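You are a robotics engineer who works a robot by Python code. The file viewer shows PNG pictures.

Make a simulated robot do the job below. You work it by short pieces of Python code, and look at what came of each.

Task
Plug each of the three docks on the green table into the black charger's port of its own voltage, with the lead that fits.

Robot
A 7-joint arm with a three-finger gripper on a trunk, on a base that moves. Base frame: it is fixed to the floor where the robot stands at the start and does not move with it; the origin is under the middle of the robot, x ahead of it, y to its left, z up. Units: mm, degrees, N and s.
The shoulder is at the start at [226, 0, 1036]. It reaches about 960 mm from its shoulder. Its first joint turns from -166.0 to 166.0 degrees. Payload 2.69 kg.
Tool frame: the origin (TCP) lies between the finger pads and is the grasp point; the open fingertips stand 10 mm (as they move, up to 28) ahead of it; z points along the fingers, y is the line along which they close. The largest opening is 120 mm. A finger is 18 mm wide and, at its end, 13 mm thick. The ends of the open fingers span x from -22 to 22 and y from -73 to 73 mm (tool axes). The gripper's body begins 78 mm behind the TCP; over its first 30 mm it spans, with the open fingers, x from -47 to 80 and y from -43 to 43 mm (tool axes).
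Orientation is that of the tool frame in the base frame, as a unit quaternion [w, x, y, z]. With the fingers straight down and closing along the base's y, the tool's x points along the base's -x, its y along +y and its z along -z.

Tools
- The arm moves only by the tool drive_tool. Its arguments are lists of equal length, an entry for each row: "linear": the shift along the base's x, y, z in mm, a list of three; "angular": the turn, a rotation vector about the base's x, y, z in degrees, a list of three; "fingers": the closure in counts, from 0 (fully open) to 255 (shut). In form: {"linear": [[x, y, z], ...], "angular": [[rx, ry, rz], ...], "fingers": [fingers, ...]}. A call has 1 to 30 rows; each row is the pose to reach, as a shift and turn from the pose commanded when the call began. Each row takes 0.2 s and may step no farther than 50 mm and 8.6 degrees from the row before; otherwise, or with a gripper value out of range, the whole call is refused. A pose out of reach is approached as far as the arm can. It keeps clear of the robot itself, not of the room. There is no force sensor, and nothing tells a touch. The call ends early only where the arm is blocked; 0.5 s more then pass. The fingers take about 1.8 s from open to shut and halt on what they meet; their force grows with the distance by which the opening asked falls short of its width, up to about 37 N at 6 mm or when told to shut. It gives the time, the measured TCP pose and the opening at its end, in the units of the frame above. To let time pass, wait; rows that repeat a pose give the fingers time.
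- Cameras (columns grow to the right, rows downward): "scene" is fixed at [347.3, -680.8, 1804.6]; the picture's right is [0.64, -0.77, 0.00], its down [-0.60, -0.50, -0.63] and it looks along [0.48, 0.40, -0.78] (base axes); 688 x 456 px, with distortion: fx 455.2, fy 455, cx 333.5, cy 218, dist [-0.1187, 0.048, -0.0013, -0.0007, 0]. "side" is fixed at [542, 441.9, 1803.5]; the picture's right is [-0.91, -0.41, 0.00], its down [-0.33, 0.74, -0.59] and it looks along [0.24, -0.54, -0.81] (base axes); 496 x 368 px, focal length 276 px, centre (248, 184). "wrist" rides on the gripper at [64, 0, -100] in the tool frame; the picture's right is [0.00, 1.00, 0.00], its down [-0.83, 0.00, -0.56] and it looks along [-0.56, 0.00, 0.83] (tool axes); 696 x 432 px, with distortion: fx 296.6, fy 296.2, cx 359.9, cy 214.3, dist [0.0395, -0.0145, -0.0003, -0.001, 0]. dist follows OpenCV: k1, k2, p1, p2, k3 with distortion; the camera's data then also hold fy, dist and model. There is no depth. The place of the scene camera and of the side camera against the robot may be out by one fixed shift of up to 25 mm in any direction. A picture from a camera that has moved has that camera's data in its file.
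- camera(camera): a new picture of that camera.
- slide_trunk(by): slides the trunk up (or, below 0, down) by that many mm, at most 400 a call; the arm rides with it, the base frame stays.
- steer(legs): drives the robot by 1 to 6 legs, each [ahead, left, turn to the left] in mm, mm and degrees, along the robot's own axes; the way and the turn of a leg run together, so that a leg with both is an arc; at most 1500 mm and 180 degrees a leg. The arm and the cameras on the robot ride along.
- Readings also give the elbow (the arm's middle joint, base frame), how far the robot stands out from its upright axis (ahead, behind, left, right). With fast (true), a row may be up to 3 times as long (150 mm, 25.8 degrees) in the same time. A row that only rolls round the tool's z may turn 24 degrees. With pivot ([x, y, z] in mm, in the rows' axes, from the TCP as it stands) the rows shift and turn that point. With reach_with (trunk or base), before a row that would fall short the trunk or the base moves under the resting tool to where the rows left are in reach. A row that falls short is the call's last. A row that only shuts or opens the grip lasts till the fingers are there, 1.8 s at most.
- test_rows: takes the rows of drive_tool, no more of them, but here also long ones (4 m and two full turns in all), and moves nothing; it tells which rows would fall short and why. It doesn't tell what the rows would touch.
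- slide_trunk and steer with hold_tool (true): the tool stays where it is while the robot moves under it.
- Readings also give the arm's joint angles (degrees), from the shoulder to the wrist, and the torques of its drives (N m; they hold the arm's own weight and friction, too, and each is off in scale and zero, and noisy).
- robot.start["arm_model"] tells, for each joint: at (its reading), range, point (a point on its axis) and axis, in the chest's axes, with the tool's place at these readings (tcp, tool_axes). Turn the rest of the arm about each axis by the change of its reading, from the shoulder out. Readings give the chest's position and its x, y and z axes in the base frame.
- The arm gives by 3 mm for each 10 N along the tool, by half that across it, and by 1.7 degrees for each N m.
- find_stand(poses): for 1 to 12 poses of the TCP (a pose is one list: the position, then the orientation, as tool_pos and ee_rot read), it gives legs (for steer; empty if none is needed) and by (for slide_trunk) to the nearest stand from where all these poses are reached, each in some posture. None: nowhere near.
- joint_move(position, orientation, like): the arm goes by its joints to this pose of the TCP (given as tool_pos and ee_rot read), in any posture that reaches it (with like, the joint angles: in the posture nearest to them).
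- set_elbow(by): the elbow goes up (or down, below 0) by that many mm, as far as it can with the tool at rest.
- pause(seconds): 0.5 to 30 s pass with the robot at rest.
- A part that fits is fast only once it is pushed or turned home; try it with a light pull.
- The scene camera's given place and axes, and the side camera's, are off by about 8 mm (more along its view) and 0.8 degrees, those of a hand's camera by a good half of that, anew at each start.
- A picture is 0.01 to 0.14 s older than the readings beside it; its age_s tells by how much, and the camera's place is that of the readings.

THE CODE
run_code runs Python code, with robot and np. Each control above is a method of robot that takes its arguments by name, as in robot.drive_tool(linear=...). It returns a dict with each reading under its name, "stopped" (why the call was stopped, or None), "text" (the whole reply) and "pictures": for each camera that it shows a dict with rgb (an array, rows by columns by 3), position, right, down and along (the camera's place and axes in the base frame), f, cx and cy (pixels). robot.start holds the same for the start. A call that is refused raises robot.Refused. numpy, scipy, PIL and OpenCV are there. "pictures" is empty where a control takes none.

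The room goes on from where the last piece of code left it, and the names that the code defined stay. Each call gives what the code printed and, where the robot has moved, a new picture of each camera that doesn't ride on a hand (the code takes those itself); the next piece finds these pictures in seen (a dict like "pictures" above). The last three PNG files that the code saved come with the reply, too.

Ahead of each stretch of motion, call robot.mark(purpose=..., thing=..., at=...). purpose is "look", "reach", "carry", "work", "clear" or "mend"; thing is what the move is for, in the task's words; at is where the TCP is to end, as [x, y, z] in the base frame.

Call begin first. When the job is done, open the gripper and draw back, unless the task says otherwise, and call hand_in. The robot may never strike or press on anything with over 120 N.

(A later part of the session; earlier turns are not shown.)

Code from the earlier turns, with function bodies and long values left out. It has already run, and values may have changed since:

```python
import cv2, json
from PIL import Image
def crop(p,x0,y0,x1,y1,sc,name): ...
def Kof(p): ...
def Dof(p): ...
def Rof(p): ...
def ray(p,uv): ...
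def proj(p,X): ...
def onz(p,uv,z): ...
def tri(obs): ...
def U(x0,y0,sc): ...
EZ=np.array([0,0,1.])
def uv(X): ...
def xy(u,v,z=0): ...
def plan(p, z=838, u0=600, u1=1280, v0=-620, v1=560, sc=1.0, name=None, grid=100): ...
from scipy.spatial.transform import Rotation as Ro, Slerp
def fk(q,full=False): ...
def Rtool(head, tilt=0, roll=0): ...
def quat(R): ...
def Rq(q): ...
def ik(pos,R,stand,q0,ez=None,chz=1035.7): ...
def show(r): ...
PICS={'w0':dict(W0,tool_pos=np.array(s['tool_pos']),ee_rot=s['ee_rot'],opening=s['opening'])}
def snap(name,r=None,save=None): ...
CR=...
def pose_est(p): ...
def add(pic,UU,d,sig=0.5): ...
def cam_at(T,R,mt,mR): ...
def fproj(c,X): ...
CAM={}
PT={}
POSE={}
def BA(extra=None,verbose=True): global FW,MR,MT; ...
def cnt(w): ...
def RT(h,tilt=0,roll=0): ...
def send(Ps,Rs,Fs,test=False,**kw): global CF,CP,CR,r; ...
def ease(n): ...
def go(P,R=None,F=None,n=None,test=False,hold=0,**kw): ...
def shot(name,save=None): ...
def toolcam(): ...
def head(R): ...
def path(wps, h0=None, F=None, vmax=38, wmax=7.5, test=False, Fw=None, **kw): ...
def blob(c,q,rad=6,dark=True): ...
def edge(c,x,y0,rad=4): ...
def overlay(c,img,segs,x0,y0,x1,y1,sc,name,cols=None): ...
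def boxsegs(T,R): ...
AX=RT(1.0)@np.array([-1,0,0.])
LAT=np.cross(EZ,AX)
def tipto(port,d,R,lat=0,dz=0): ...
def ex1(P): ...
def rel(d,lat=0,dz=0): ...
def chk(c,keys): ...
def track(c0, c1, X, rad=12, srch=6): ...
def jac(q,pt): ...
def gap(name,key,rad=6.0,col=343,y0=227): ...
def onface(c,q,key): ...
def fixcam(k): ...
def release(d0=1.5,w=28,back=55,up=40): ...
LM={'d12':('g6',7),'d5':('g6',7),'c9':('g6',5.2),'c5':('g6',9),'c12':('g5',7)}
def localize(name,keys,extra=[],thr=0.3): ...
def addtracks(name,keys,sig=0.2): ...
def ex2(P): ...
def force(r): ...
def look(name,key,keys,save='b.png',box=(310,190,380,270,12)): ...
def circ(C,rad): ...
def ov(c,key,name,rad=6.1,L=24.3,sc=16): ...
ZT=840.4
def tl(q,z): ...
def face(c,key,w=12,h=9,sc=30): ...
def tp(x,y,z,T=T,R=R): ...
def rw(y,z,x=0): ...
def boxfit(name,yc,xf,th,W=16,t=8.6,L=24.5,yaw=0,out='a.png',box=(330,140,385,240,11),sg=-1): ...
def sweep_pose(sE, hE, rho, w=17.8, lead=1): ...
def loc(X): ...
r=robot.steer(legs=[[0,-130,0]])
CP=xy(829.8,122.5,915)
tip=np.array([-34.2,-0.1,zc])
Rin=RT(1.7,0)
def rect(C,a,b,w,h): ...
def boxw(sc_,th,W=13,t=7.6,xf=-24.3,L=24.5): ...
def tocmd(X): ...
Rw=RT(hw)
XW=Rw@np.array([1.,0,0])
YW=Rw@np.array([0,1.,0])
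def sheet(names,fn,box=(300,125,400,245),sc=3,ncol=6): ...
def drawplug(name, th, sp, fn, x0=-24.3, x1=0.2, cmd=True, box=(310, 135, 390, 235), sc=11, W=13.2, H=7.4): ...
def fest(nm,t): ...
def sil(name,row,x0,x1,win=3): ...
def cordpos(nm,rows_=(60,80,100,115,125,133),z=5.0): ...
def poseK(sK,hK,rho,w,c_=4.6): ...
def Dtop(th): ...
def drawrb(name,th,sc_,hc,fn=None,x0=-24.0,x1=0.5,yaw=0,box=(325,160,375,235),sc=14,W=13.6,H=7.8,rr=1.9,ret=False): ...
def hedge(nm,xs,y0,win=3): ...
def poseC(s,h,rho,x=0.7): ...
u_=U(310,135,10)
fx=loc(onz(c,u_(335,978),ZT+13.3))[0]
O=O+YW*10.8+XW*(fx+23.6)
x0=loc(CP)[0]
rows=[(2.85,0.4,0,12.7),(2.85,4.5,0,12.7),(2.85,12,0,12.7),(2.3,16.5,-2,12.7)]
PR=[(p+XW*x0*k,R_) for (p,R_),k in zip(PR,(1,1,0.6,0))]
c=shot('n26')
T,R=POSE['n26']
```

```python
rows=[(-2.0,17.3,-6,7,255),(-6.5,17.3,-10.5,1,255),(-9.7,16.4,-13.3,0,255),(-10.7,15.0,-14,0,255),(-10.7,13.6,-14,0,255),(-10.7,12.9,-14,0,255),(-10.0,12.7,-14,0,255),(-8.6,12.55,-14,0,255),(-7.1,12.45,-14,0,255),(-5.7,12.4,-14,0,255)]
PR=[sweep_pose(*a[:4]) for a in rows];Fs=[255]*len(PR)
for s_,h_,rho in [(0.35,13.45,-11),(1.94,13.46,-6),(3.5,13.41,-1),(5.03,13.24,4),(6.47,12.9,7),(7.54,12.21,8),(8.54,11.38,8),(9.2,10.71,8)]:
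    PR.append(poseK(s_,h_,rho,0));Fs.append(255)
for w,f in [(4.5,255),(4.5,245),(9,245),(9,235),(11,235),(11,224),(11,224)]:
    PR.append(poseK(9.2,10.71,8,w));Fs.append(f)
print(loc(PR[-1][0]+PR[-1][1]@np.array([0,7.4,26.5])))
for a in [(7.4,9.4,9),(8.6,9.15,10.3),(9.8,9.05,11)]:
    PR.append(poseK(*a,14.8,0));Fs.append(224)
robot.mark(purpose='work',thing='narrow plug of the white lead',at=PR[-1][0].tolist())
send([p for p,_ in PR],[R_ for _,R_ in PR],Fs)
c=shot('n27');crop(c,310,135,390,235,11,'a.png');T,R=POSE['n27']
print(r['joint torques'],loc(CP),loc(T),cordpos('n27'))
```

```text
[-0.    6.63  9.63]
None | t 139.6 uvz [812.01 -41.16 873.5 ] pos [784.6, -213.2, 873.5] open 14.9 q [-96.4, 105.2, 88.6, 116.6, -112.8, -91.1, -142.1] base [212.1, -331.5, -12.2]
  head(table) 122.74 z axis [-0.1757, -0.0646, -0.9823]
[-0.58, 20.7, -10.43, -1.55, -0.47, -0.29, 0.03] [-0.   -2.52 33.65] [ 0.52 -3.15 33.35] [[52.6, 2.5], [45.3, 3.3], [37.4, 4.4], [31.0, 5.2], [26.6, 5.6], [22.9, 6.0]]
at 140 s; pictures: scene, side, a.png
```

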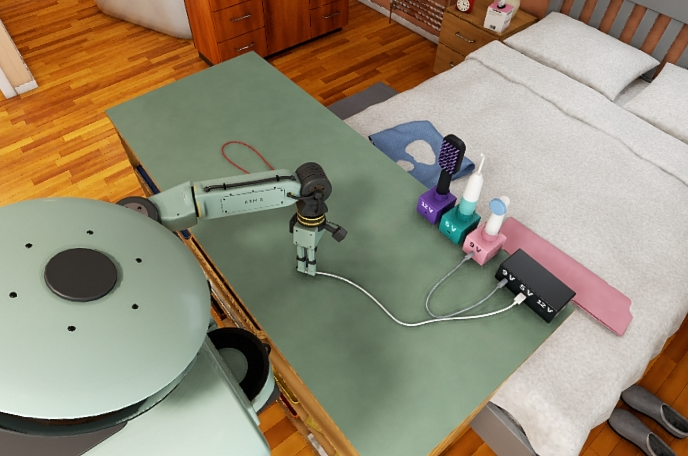

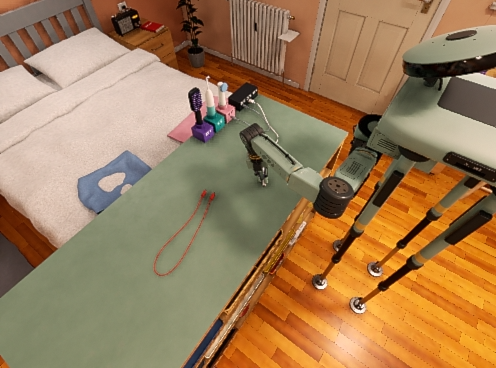

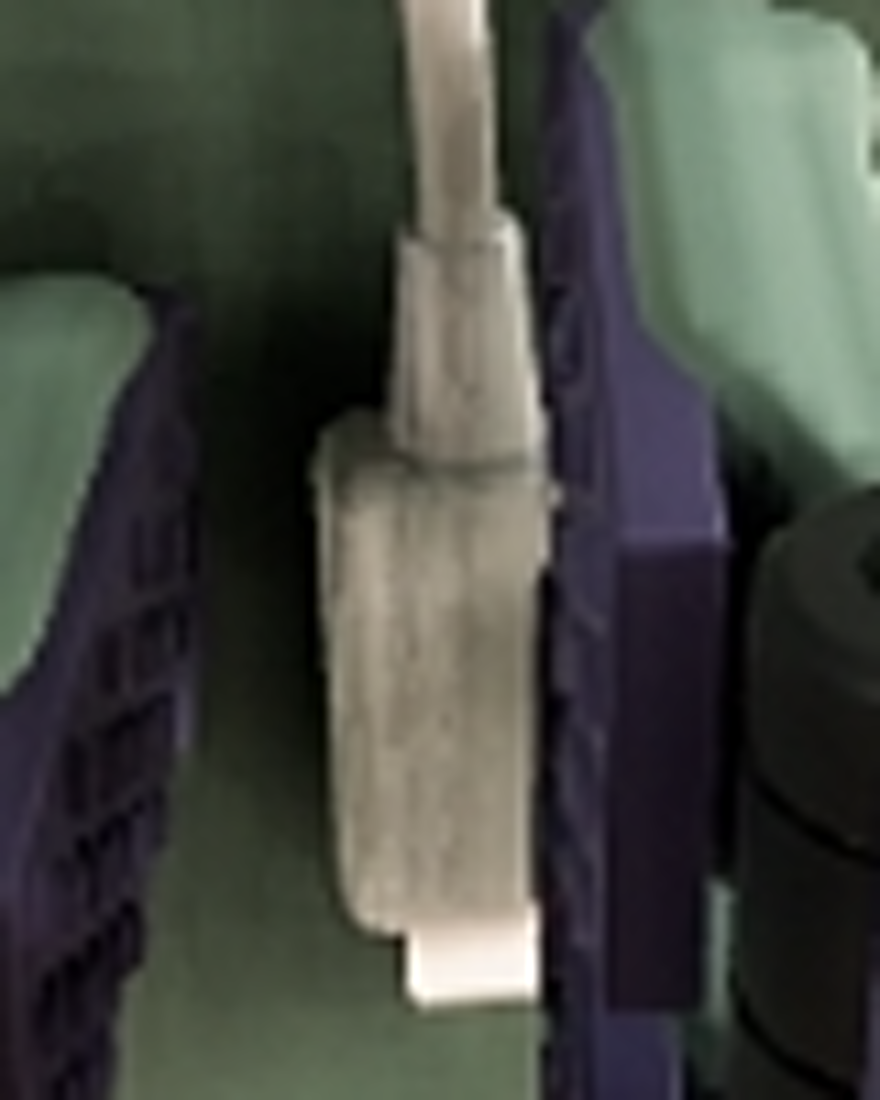

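```python
rows=[(11.0,9.0,12),(12.5,9.0,13),(13.8,9.0,13),(15.0,9.0,13),(16.0,8.8,13),(16.7,8.3,13),(17.0,7.7,13)]
PR=[poseK(*a,14.8,0) for a in rows]
robot.mark(purpose='work',thing='narrow plug of the white lead',at=PR[-1][0].tolist())
send([p for p,_ in PR],[R_ for _,R_ in PR],[224]*len(PR))
c=shot('n28');crop(c,310,135,390,235,11,'a.png');T,R=POSE['n28']
print(r['joint torques'],loc(CP),loc(T),fest('n28',r['joint torques']))
```

```text
None | t 141.3 uvz [806.81 -45.98 871.5 ] pos [778.5, -216.8, 871.5] open 14.9 q [-96.1, 104.9, 89.1, 116.6, -113.9, -92.1, -142.4] base [212.1, -331.5, -12.2]
  head(table) 122.79 z axis [-0.2105, -0.0766, -0.9746]
[-1.35, 20.73, -10.84, -1.25, -0.43, -0.2, -0.06] [ 0.    3.83 31.86] [ 0.72  3.67 31.53] [-0.26 -1.09  2.5 ]
at 141 s; pictures: scene, side, a.png
```

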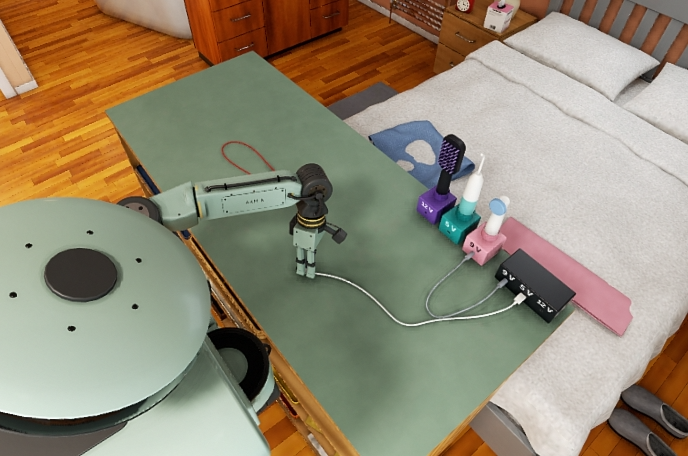

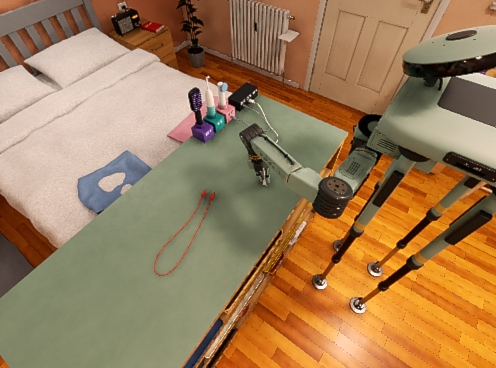

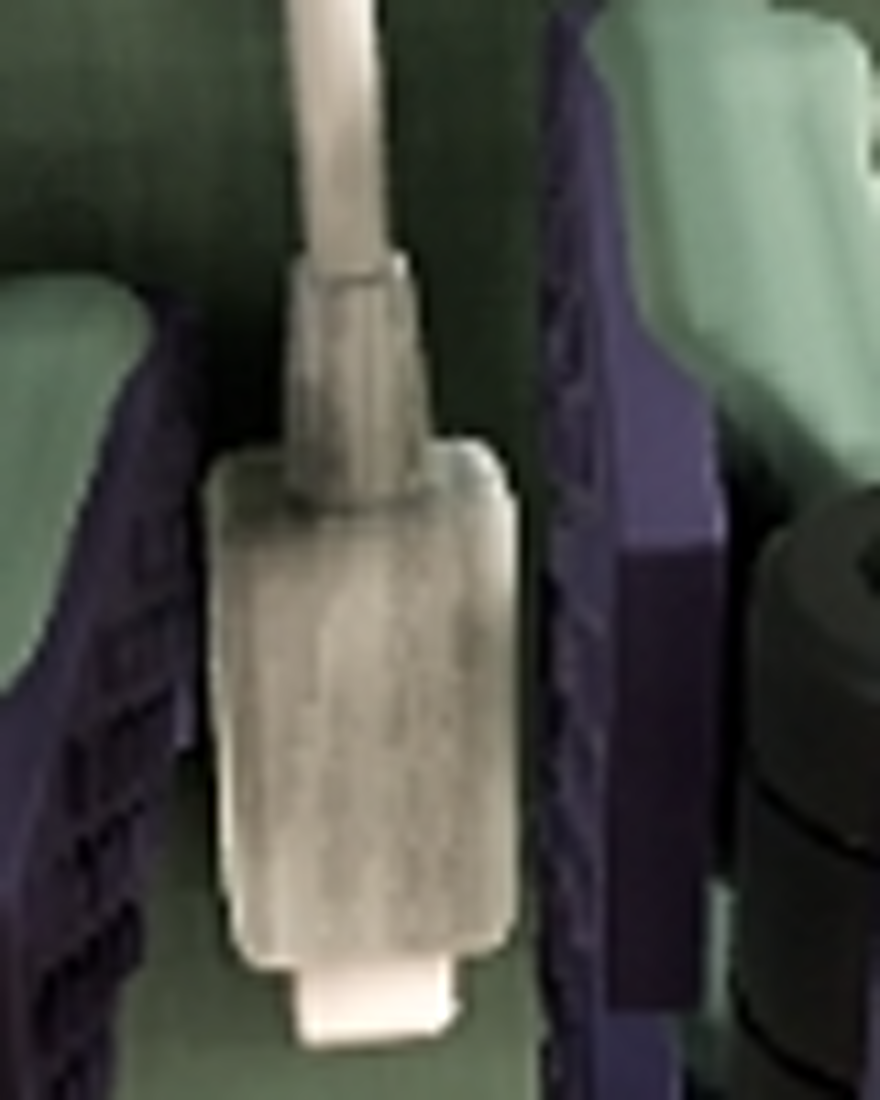

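```python
c=shot('n29');T,R=POSE['n29']
print(loc(onz(c,U(310,135,11)(367,700),ZT+6)))
Image.fromarray(np.hstack([drawrb('n29',90,9.2,4,ret=True,x0=-24.3,yaw=-0.01,box=(322,160,372,235)),cv2.resize(c['rgb'][160:235,322:372],None,fx=14,fy=14,interpolation=cv2.INTER_CUBIC)])).save('a.png')
y=hedge('n29',range(338,349),229);print(y,np.polyfit(range(11),y,1))
```

```text
[-9.78  9.16  6.  ]
[229.3  229.24 229.11 229.02 228.92 228.82 228.75 228.64 228.54 228.44 228.38] [ -0.09 229.31]
at 141 s; pictures: a.png
```

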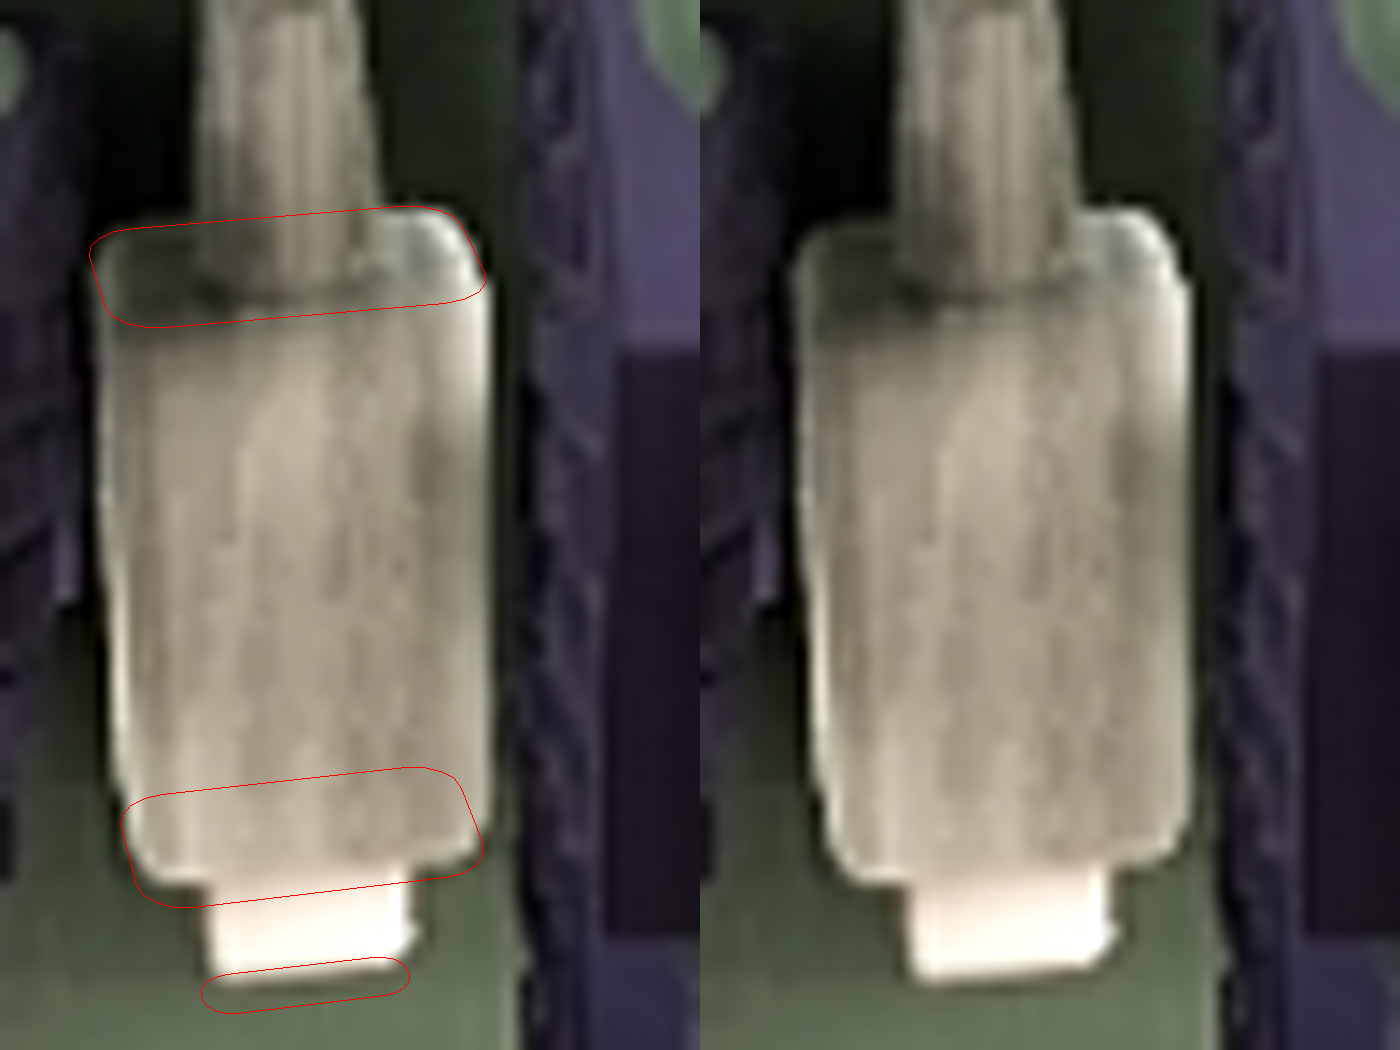

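```python
rows=[(2.7,4.3,10,0.1),(2.75,4.2,6,0.2),(2.75,3.9,2.5,0.35),(2.7,3.0,0.5,0.5),(2.6,2.1,0,0.5),(2.6,1.9,0,0.5)]
PR=[]
for s_,h_,rho,x_ in rows:
    Rr=Ro.from_rotvec(-XW*np.radians(rho)).as_matrix()@Rw
    PR.append((O+XW*x_+YW*s_+EZ*h_-Rr@np.array([0,-7.4,26.5]),Rr))
robot.mark(purpose='reach',thing='narrow plug of the white lead',at=PR[-1][0].tolist())
send([p for p,_ in PR]+[PR[-1][0]],[R_ for _,R_ in PR]+[PR[-1][1]],[224]*len(PR)+[255])
c=shot('n30');crop(c,310,135,390,245,10,'a.png');T,R=POSE['n30']
print(r['joint torques'],loc(CP),loc(T))
```

```text
None | t 143.4 uvz [801.42 -49.41 867.7 ] pos [772.5, -219.0, 867.7] open 14.5 q [-103.0, 105.5, 86.3, 127.9, -104.2, -83.1, -147.4] base [212.1, -331.5, -12.2]
  head(table) 122.76 z axis [0.0056, 0.001, -1.0]
[-0.79, 19.21, -10.43, -1.69, -0.04, -0.08, -0.05] [ 0.5 10.  28.4] [ 0.93  9.79 27.92]
at 143 s; pictures: scene, side, a.png
```

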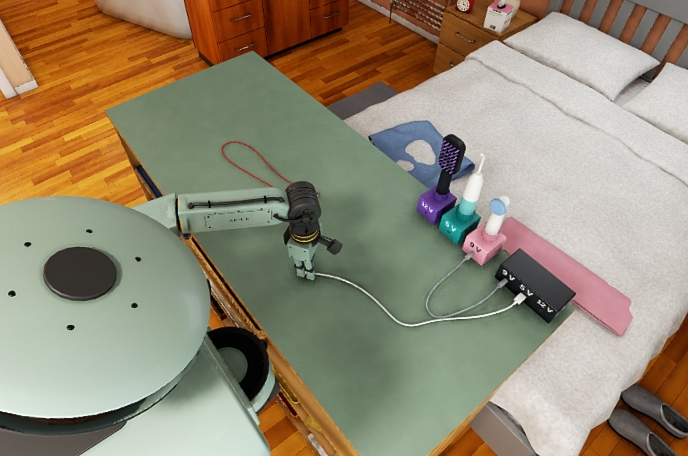

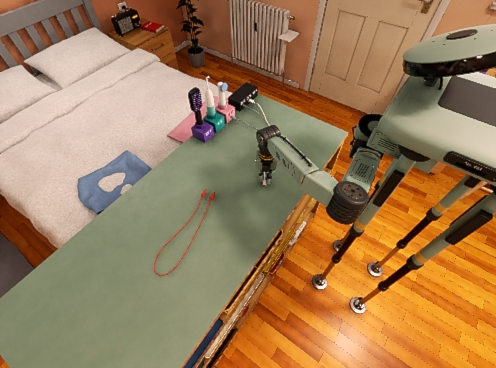

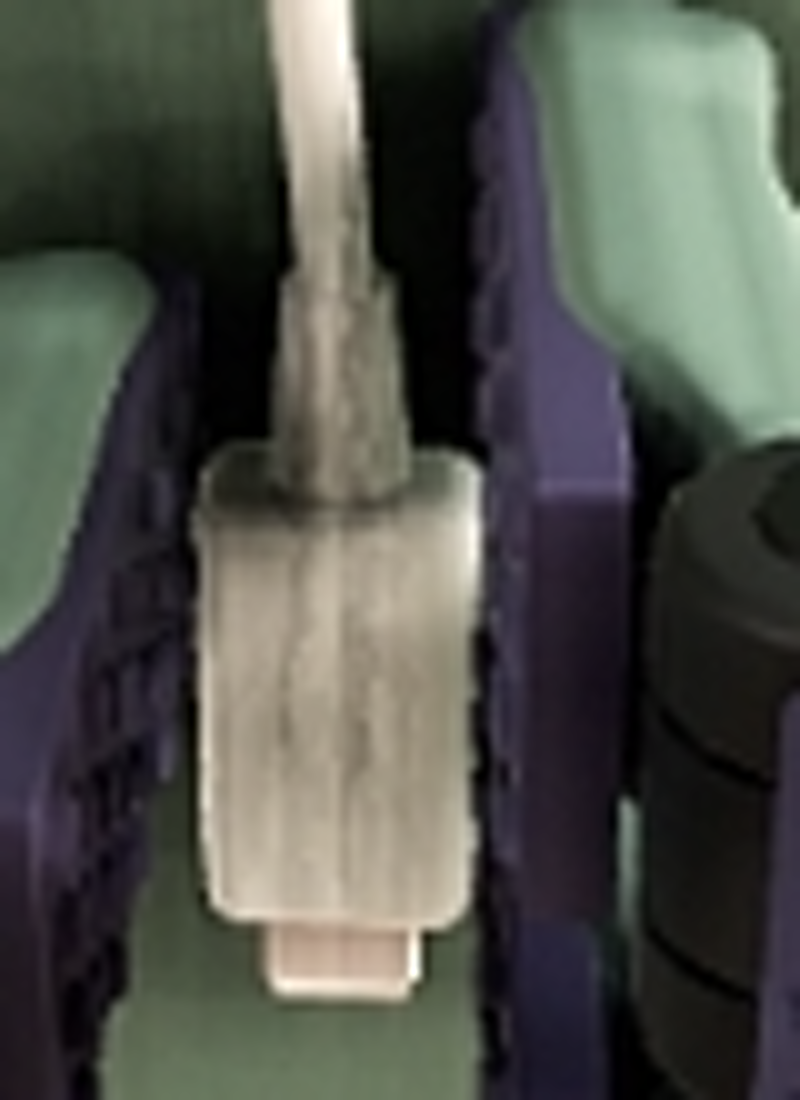

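```python
def avgshot(n=4):
    return np.mean([robot.camera(camera='wrist')['pictures']['wrist']['rgb'].astype(float) for i in range(n)],0)
def vedge(im,y,x0,sg,win=3):
    g=(im[y]/255.).mean(1)**2.2;col=g[x0-win:x0+win+1]
    if sg<0: col=col[::-1]
    lo=col[:2].mean();hi=col[-2:].mean();cov=np.sum((col-lo)/(hi-lo))
    return x0+sg*(win+.5-cov)
def inhand(nm,rowsL,xL,rowsS,xSl,xSr,colsT,yT,colsB1,colsB2,yB,zc,H,hs):
    im=CAM[nm]['rgb'].astype(float);tc=toolcam()
    L=np.array([onz(tc,(vedge(im,y,int(round(np.interp(y,rowsL,xL))),1),y),zc-H/2+2) for y in range(rowsL[0],rowsL[1]+1)])
    yaw=np.degrees(np.arctan(-np.polyfit(L[:,0],L[:,1],1)[0]))
    Sl=np.mean([onz(tc,(vedge(im,y,xSl,1),y),zc) for y in rowsS],0);Sr=np.mean([onz(tc,(vedge(im,y,xSr,-1,2),y),zc) for y in rowsS],0)
    yt=hedge(nm,colsT,yT);Tt=np.array([onz(tc,(x,y),zc-hs/2) for x,y in zip(colsT,yt)])
    cb=list(colsB1)+list(colsB2);yb=hedge(nm,cb,yB);Tb=np.array([onz(tc,(x,y),zc-H/2+0.6) for x,y in zip(cb,yb)])
    print(nm,'yaw(front to +y) %.2f'%yaw,'left',L.mean(0),'shell',Sl,Sr,'tip edge',Tt.mean(0),'slope',np.polyfit(Tt[:,1],Tt[:,0],1)[0],'body front',Tb.mean(0),'slope',np.polyfit(Tb[:,1],Tb[:,0],1)[0])
    print(np.round(yt,2),np.round(yb,2))
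inhand('n30',(192,222),(329,330),(230,231,232),336,351,range(339,349),234,range(333,336),range(352,355),227,23.9,8,2.6)
crop(CAM['n30'],322,170,366,242,16,'a.png');crop(CAM['u15'],322,175,366,247,16,'b.png')
inhand('u15',(195,225),(326,328),(233,234,235,236),333,355,range(336,353),240,range(330,333),range(356,358),230,23.6,9,4.5)
```

```text
n30 yaw(front to +y) -2.51 left [-13.4   -7.21  21.9 ] shell [-29.95  -4.25  23.9 ] [-29.81   4.92  23.9 ] tip edge [-31.64  -0.19  22.6 ] slope 0.014853100517858181 body front [-24.8   -0.01  20.5 ] slope -0.05023167497259017
[234.97 235.06 235.01 234.95 234.99 235.26 234.93 235.01 234.99 235.  ] [226.59 226.7  226.62 227.8  227.84 227.36]
u15 yaw(front to +y) 2.02 left [-14.71  -8.61  21.1 ] shell [-32.15  -6.17  23.6 ] [-31.97   5.85  23.6 ] tip edge [-34.37   0.1   21.35] slope -0.023898316424757562 body front [-25.76  -1.19  19.7 ] slope -0.010879201218089921
[240.35 240.24 240.19 240.17 240.17 240.3  240.26 240.2  240.3  240.52 240.6  240.5  240.6  240.67 240.61 240.62 240.52] [229.13 229.25 229.47 229.87 229.77]
at 143 s; pictures: a.png, b.png
```

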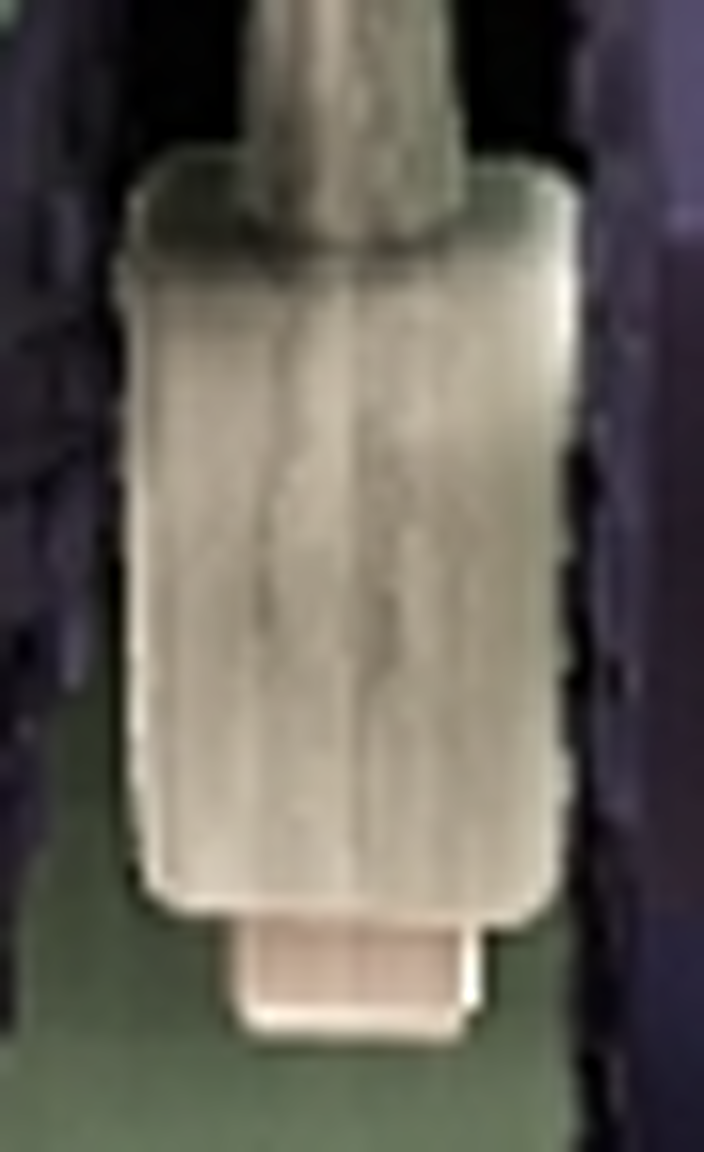

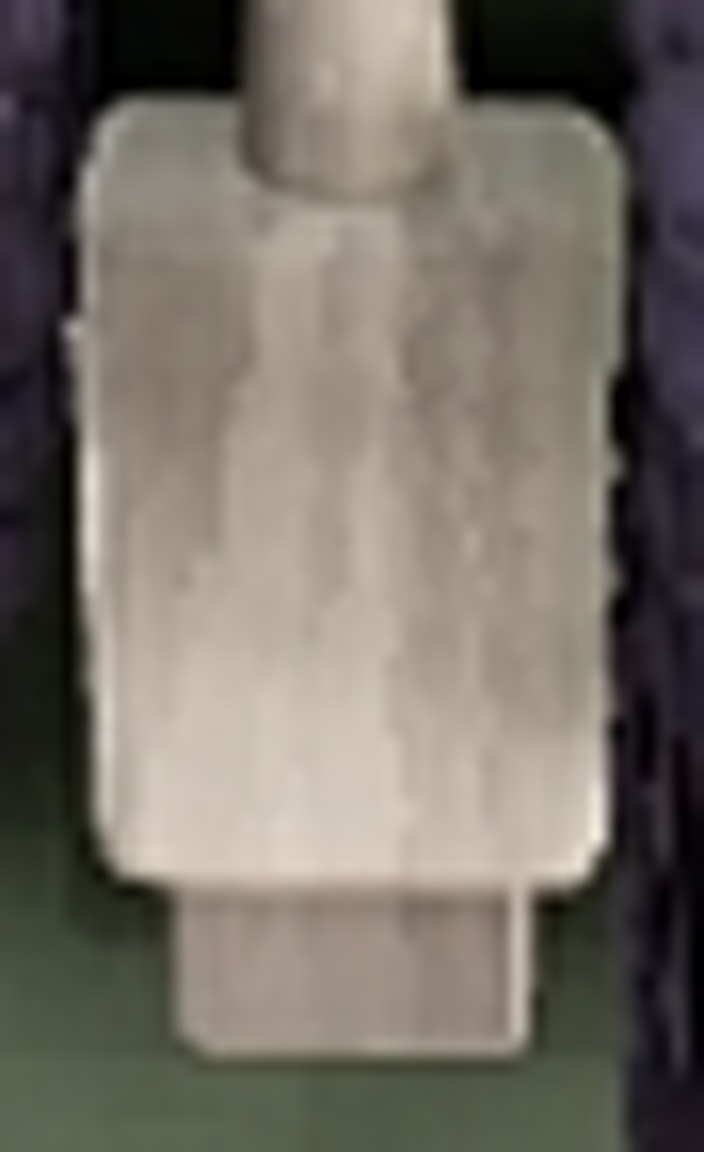

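```python
print('old tip',tip,'Rin head',head(Rin),Rin)
tc=toolcam();u_=U(322,170,16)
print(onz(tc,u_(237,970),23.9),onz(tc,u_(480,970),23.9),onz(tc,u_(358,1040),22.7),onz(tc,u_(354,230),23.9))
u_=U(322,175,16)
print(onz(tc,u_(175,970),23.6),onz(tc,u_(530,970),23.6),onz(tc,u_(352,1057),21.5))
for k in ['u15','u18','u19','u20','u22','a3','a4','a5','a6','g8','g9','g10','g11','g12','g13']:
    T,R=POSE[k];print(k,uv(T).round(2),'cmd',uv(PICS[k]['CP']).round(2),'raw',uv(np.array(PICS[k]['tool_pos'])).round(2),'head %.2f'%head(R),R[:,2].round(4))
print({k:v for k,v in LM.items()})
plan(dict(fixcam('SC'),rgb=seen['scene']['rgb']),ZT+2,650,1260,-560,260,1.2,'a.png',50)
```

```text
old tip [-34.2   -0.1   23.81] Rin head 1.6999999999999993 [[-0.98  0.18  0.  ]
 [ 0.18  0.98  0.  ]
 [ 0.    0.   -1.  ]]
[-29.38  -4.1   23.9 ] [-29.25   4.13  23.9 ] [-31.38   0.03  22.7 ] [-1.05  0.22 23.9 ]
[-32.6   -6.28  23.6 ] [-32.42   5.86  23.6 ] [-34.63  -0.16  21.5 ]
u15 [794.79 461.49 868.46] cmd [795.05 461.8  868.7 ] raw [794.37 461.72 868.1 ] head 75.84 [ 0.  0. -1.]
u18 [1123.79 -429.05  885.82] cmd [1124.42 -429.07  886.75] raw [1124.78 -429.34  885.7 ] head 1.98 [-0.   -0.01 -1.  ]
u19 [1131.62 -428.95  887.14] cmd [1133.92 -428.8   887.55] raw [1131.68 -429.07  887.3 ] head 1.90 [-0.01 -0.01 -1.  ]
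u20 [1134.8  -428.83  887.11] cmd [1137.92 -428.93  887.55] raw [1135.03 -429.87  886.3 ] head 1.89 [-0.01 -0.   -1.  ]
u22 [1137.35 -428.75  887.3 ] cmd [1145.42 -428.8   887.55] raw [1138.71 -429.38  888.1 ] head 1.94 [-0.02  0.   -1.  ]
a3 [ 771.76 -271.13  869.14] cmd [ 771.85 -270.79  869.3 ] raw [ 772.12 -271.75  868.9 ] head 182.45 [ 0.  0. -1.]
a4 [1123.7  -375.7   884.97] cmd [1124.15 -375.43  885.62] raw [1124.3  -375.51  884.7 ] head 2.11 [ 0. -0. -1.]
a5 [1132.3  -374.54  885.91] cmd [1133.63 -374.62  886.02] raw [1134.4  -375.35  885.8 ] head 2.08 [-0. -0. -1.]
a6 [1139.73 -374.55  886.01] cmd [1144.43 -374.43  886.02] raw [1140.24 -374.9   886.2 ] head 2.09 [-0.01  0.   -1.  ]
g8 [1124.17 -269.82  885.6 ] cmd [1126.84 -268.44  885.06] raw [1124.43 -270.47  885.2 ] head 2.04 [ 0.02 -0.   -1.  ]
g9 [1126.67 -268.97  885.79] cmd [1127.83 -267.82  884.76] raw [1127.28 -268.52  886.3 ] head 1.92 [ 0.02 -0.   -1.  ]
g10 [1135.37 -269.2   886.21] cmd [1139.05 -268.63  884.76] raw [1136.3 -268.6  886.3] head 2.04 [ 0.01  0.   -1.  ]
g11 [1136.94 -269.18  886.34] cmd [1142.05 -268.88  884.76] raw [1137.93 -268.55  887.  ] head 2.10 [ 0.01  0.   -1.  ]
g12 [1137.58 -269.1   886.21] cmd [1144.05 -268.84  884.76] raw [1138.17 -268.7   887.1 ] head 2.16 [ 0.01  0.   -1.  ]
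g13 [1136.8  -269.34  886.07] cmd [1135.85 -269.08  885.26] raw [1137.66 -268.71  886.6 ] head 2.13 [ 0.02 -0.   -1.  ]
{'d12': ('g6', 7), 'd5': ('g6', 7), 'c9': ('g6', 5.2), 'c5': ('g6', 7.5), 'c12': ('g5', 7), 't9a': ('g15', 8), 't9b': ('g15', 8), 'tc12': ('g15', 9), 'tc5v': ('g15', 9), 'tc5': ('g15', 8), 'tc9v': ('g15', 8), 't12v': ('g15', 8), 't12': ('g15', 8), 'tc12v': ('a8', 8), 'tc9': ('u18', 5), 'tc5vb': ('u18', 5), 't9a2': ('u18', 8), 'tc12v2': ('u18', 8)}
at 143 s; pictures: a.png
```

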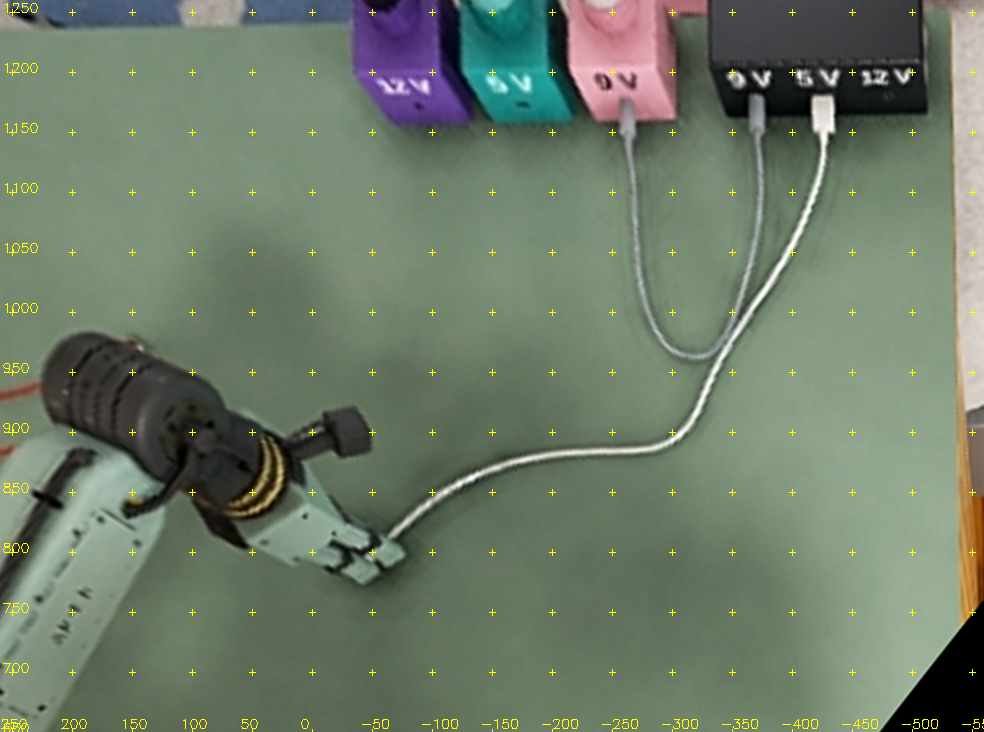

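```python
tip=np.array([-31.4,0.0,23.7]);Rin=RT(1.5)
P1=uv(tipto(PT['d5'],-40,Rin));P2=uv(tipto(PT['d5'],-4.5,Rin,dz=0.6))
u0=uv(CP)
wps=[(u0[0]+4,u0[1]-1,u0[2]+18,120),(870,-72,903,96),(975,-135,903,46),(P1[0]-25,P1[1]+3,894,8),(P1[0]+10,P1[1],P2[2]+1,1.5),(*P2,1.5)]
path(wps,test=True)
robot.mark(purpose='carry',thing='narrow plug of the white lead, to the 5 V dock',at=xy(*P2).tolist())
path(wps)
c=shot('n31');crop(c,200,120,520,400,3,'a.png')
T,R=localize('n31',['d5','t12v','t12','t9a','t9b','d12'])
print('port-tip',np.array([AX,LAT,EZ])@(PT['d5']-T-R@tip),'pose-cmd',uv(T-CP),'F',force(r),'tq',r['joint torques'])
crop(c,310,190,380,270,12,'b.png')
```

```text
rows 20
every row is in reach
rows 20
None | t 147.8 uvz [1124.92 -184.49  885.8 ] pos [1059.8, -419.9, 885.8] open 14.5 q [-43.3, 97.8, 88.0, 69.2, -96.4, -94.4, -28.1] base [212.1, -331.5, -12.2]
  head(table) 1.75 z axis [0.004, -0.0004, -1.0]
skip d5 0.38
loc n31 [1123.75 -186.22  885.58] head 1.83 res {'t12v': [-0.11, -0.01], 't12': [-0.08, -0.02], 't9a': [-0.0, 0.06], 't9b': [-0.01, -0.0], 'd12': [0.22, -0.03]}
port-tip [3.63 1.33 0.64] pose-cmd [ 0.84 -1.47 -1.32] F [0.14 0.19] tq [-1.02, 32.37, -10.84, -1.35, 0.06, 0.01, 0.0]
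at 148 s; pictures: scene, side, a.png, b.png
```

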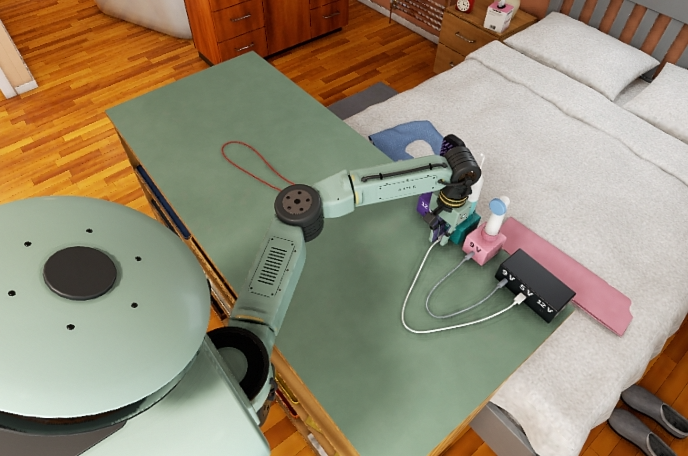

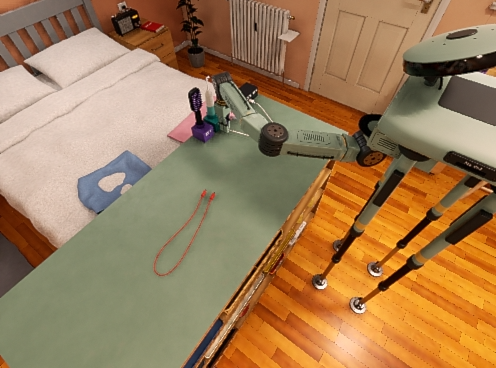

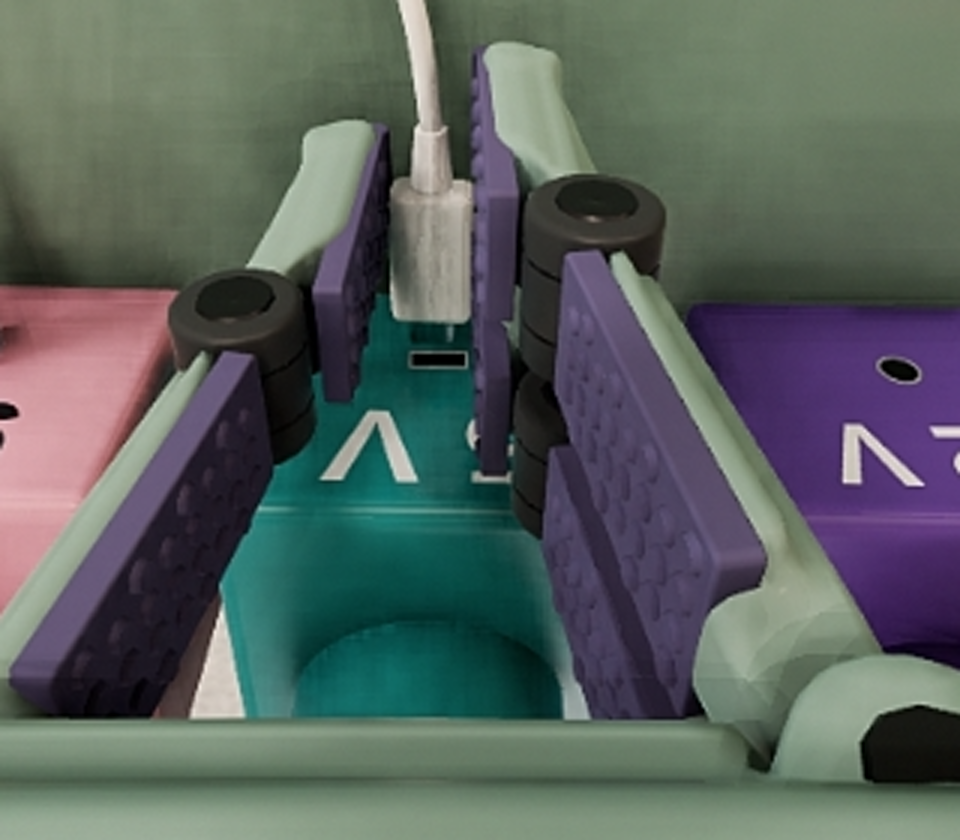

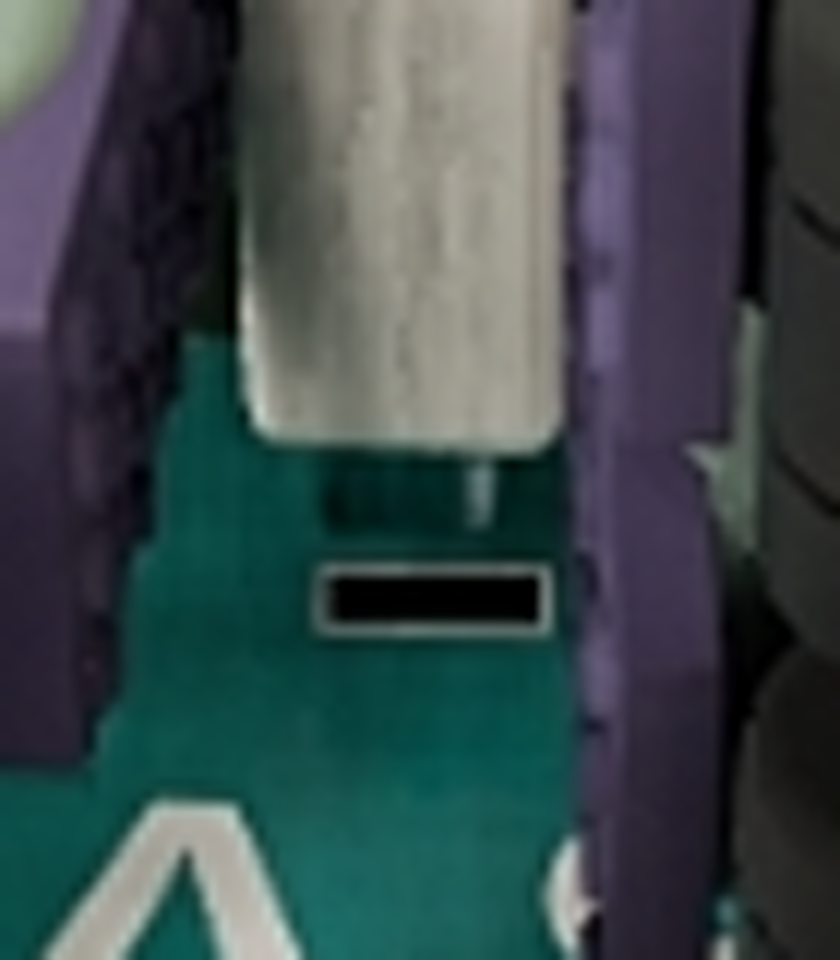

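```python
u_=U(310,190,12)
q=u_(435,600);print(fproj(CAM['n31'],PT['d5']),q)
T,R=localize('n31',['t12v','t12','t9a','t9b','d12'],extra=[('d5',PT['d5'],q)])
print('port-tip',np.array([AX,LAT,EZ])@(PT['d5']-T-R@tip),'pose-cmd',uv(T-CP),R[:,2])
print('tip px',fproj(toolcam(),tip-[0,0,1.2]),u_(411,533), 'body front',onz(toolcam(),u_(400,449),20.3))
c=CAM['n31']
print([np.array([LAT,EZ])@(onface(c,u_(*p),'d5')-PT['d5']) for p in [(328,600),(542,600),(435,572),(435,627)]])
PT['t5v']=onface(c,U(200,120,3)(372,445),'d5');LM['t5v']=('n31',8)
PT['d5m']=onface(c,q,'d5')
# table line under the dock as a check of height
for p in [U(200,120,3)(100,289),U(200,120,3)(800,305),u_(210,338)]: print(uv(onface(c,p,'d5')))
```

```text
[346.28 239.43] [345.79 239.54]
loc n31 [1123.74 -186.05  885.59] head 1.76 res {'t12v': [-0.19, 0.01], 't12': [-0.11, 0.01], 't9a': [0.01, 0.03], 't9b': [-0.15, 0.02], 'd12': [0.19, -0.01], 'd5': [0.32, -0.06]}
port-tip [3.66 1.23 0.65] pose-cmd [ 0.83 -1.31 -1.3 ] [ 0. -0. -1.]
tip px [343.84 234.78] [343.79 233.96] body front [-24.54  -0.33  20.3 ]
[array([-5.06,  0.25]), array([ 4.74, -0.12]), array([-0.25, -2.01]), array([-0.09,  2.02])]
[1160.   -252.15  842.67]
[1157.54 -111.21  842.02]
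[1159.02 -196.21  841.95]
at 148 s; pictures: none, as the robot has not moved
```

```python
Ps=[rel(0.6,1.1,1.0),rel(2.0,1.15,1.0),rel(4.2,1.15,1.0),rel(6.8,1.15,1.0)]
robot.mark(purpose='work',thing='narrow plug of the white lead, into the 5 V dock',at=rel(12,1.15,1.0).tolist())
send(Ps,[CR]*4,[255]*4)
c=look('n32','d5',['t12v','t12','t9a','t9b','d12','t5v']);gap('n32','d5',3.4)
```

```text
None | t 149.0 uvz [1129.75 -183.64  887.6 ] pos [1064.7, -420.1, 887.6] open 14.5 q [-42.3, 97.7, 88.0, 66.9, -96.4, -95.0, -26.9] base [212.0, -331.5, -12.2]
  head(table) 1.97 z axis [-0.004, 0.0004, -1.0]
loc n32 [1128.2  -184.66  887.45] head 1.82 res {'t12v': [-0.15, 0.03], 't12': [-0.06, -0.08], 't9a': [0.05, 0.02], 't9b': [-0.13, 0.04], 'd12': [0.2, 0.05], 't5v': [0.11, -0.07]}
port-tip [-0.72 -0.14 -1.08] pose-cmd [-1.5  -1.19 -0.44] F [5.83 2.  ] tq [-0.65, 32.95, -11.43, -1.49, 1.11, 1.15, -0.04]
n32 edge [343.  226.7] tool x -24.36763318890847 gap 6.296870697560978
at 149 s; pictures: scene, side, b.png
```

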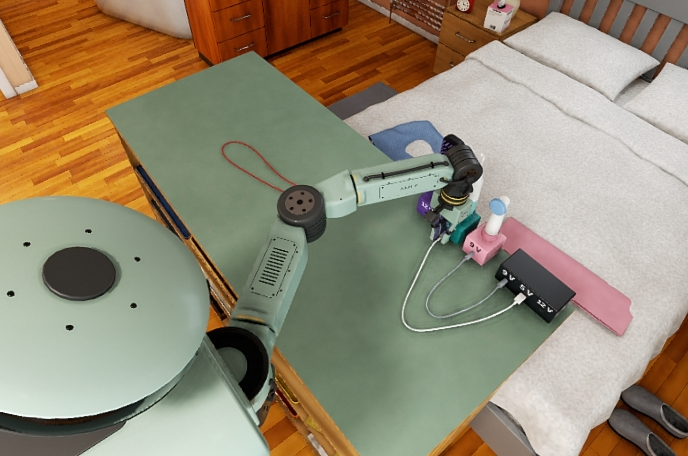

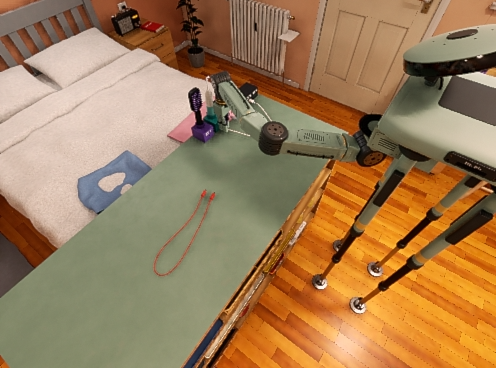

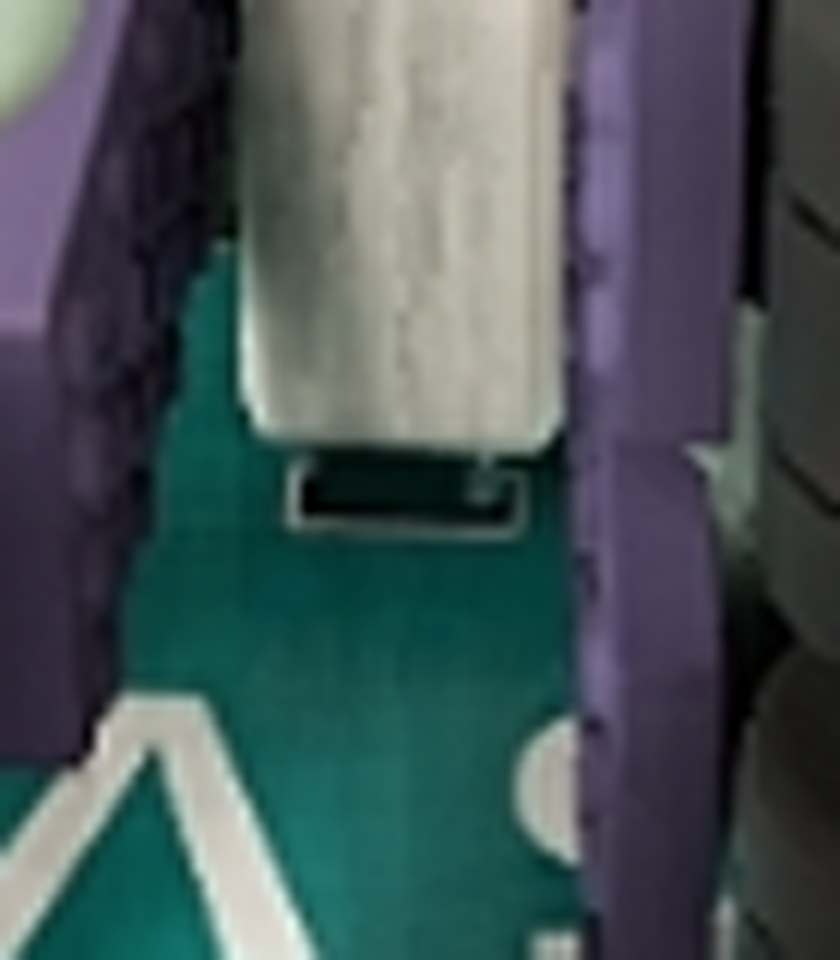

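```python
Ps=[rel(1.3),rel(2.8),rel(4.2)]
send(Ps,[CR]*3,[255]*3)
c=look('n33','d5',['t12v','t12','t9a','t9b','d12','t5v']);gap('n33','d5',3.4)
```

```text
None | t 150.0 uvz [1133.47 -184.27  887.7 ] pos [1068.2, -421.5, 887.7] open 14.5 q [-41.5, 97.6, 87.9, 65.4, -96.3, -95.2, -26.2] base [212.1, -331.5, -12.2]
  head(table) 1.86 z axis [-0.0043, -0.0036, -1.0]
skip t5v 0.34
loc n33 [1132.06 -184.63  887.42] head 1.91 res {'t12v': [-0.19, -0.11], 't12': [-0.06, -0.08], 't9a': [-0.02, 0.05], 't9b': [-0.0, 0.01], 'd12': [0.3, 0.13]}
port-tip [-4.58 -0.08 -1.04] pose-cmd [-1.84 -1.23 -0.48] F [7.23 1.1 ] tq [-0.4, 32.8, -10.81, -1.28, 1.03, 1.59, -0.04]
n33 edge [343.   226.57] tool x -24.283325317707195 gap 2.5252869747745437
at 150 s; pictures: scene, side, b.png
```

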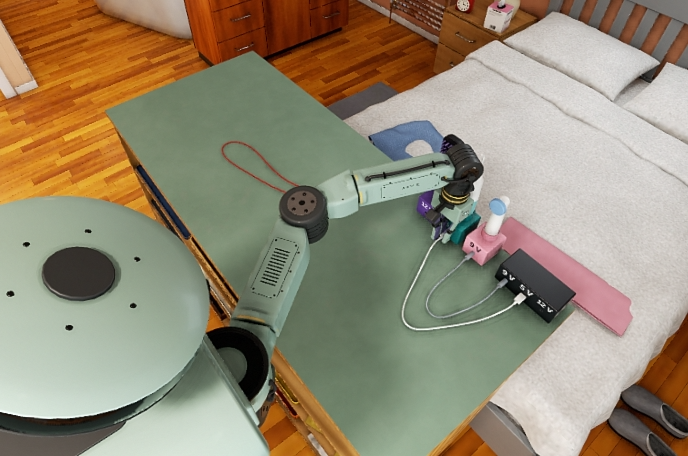

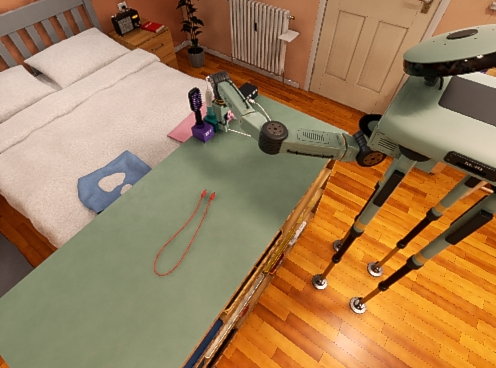

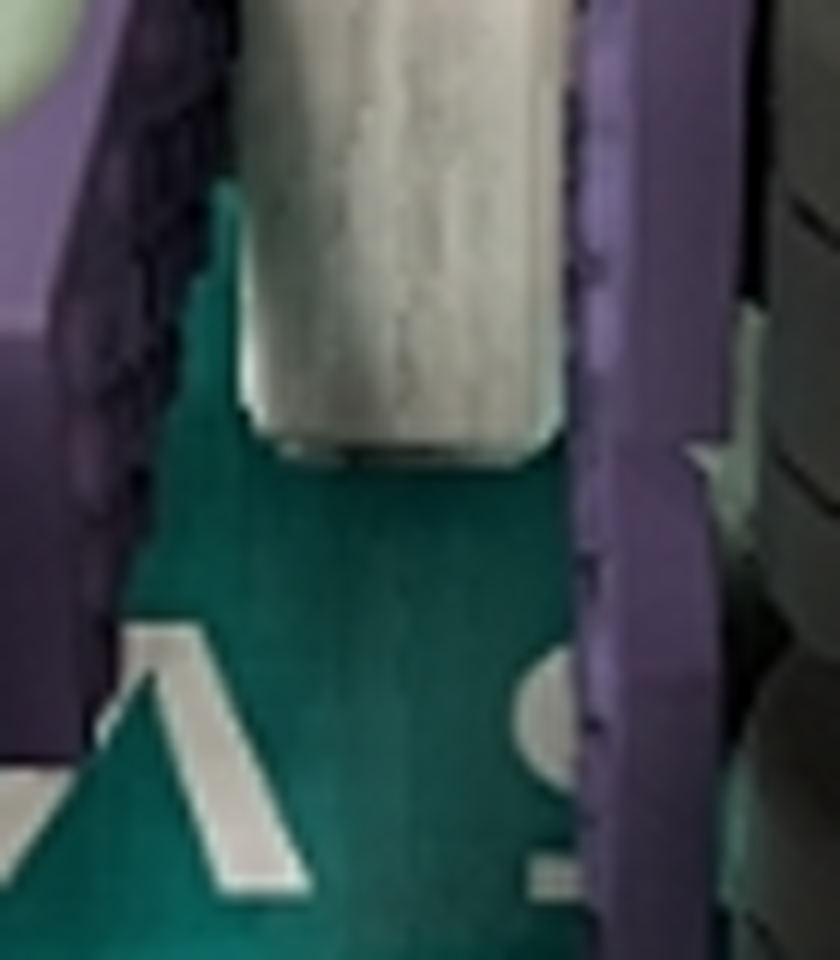

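```python
Ps=[rel(1.8),rel(3.6),rel(5.3)]
send(Ps,[CR]*3,[255]*3)
c=look('n34','d5',['t12v','t12','t9a','t9b','d12','t5v']);gap('n34','d5',3.4)
```

```text
None | t 150.8 uvz [1134.45 -183.13  887.5 ] pos [1069.4, -420.6, 887.5] open 14.5 q [-40.6, 97.5, 88.0, 63.8, -96.4, -95.9, -25.4] base [211.9, -331.5, -12.2]
  head(table) 1.74 z axis [-0.0161, -0.0005, -0.9999]
skip t5v 0.46
loc n34 [1133.49 -184.69  887.56] head 1.92 res {'t12v': [-0.29, -0.1], 't12': [0.06, -0.11], 't9a': [0.06, -0.0], 't9b': [-0.08, 0.07], 'd12': [0.28, 0.14]}
port-tip [-5.82 -0.03 -0.94] pose-cmd [-5.7  -1.38 -0.34] F [17.99  3.46] tq [0.16, 35.16, -12.41, -2.92, 2.69, 3.92, -0.03]
n34 edge [343.  226.6] tool x -24.30281820757486 gap 1.2336986688337035
at 151 s; pictures: scene, side, b.png
```

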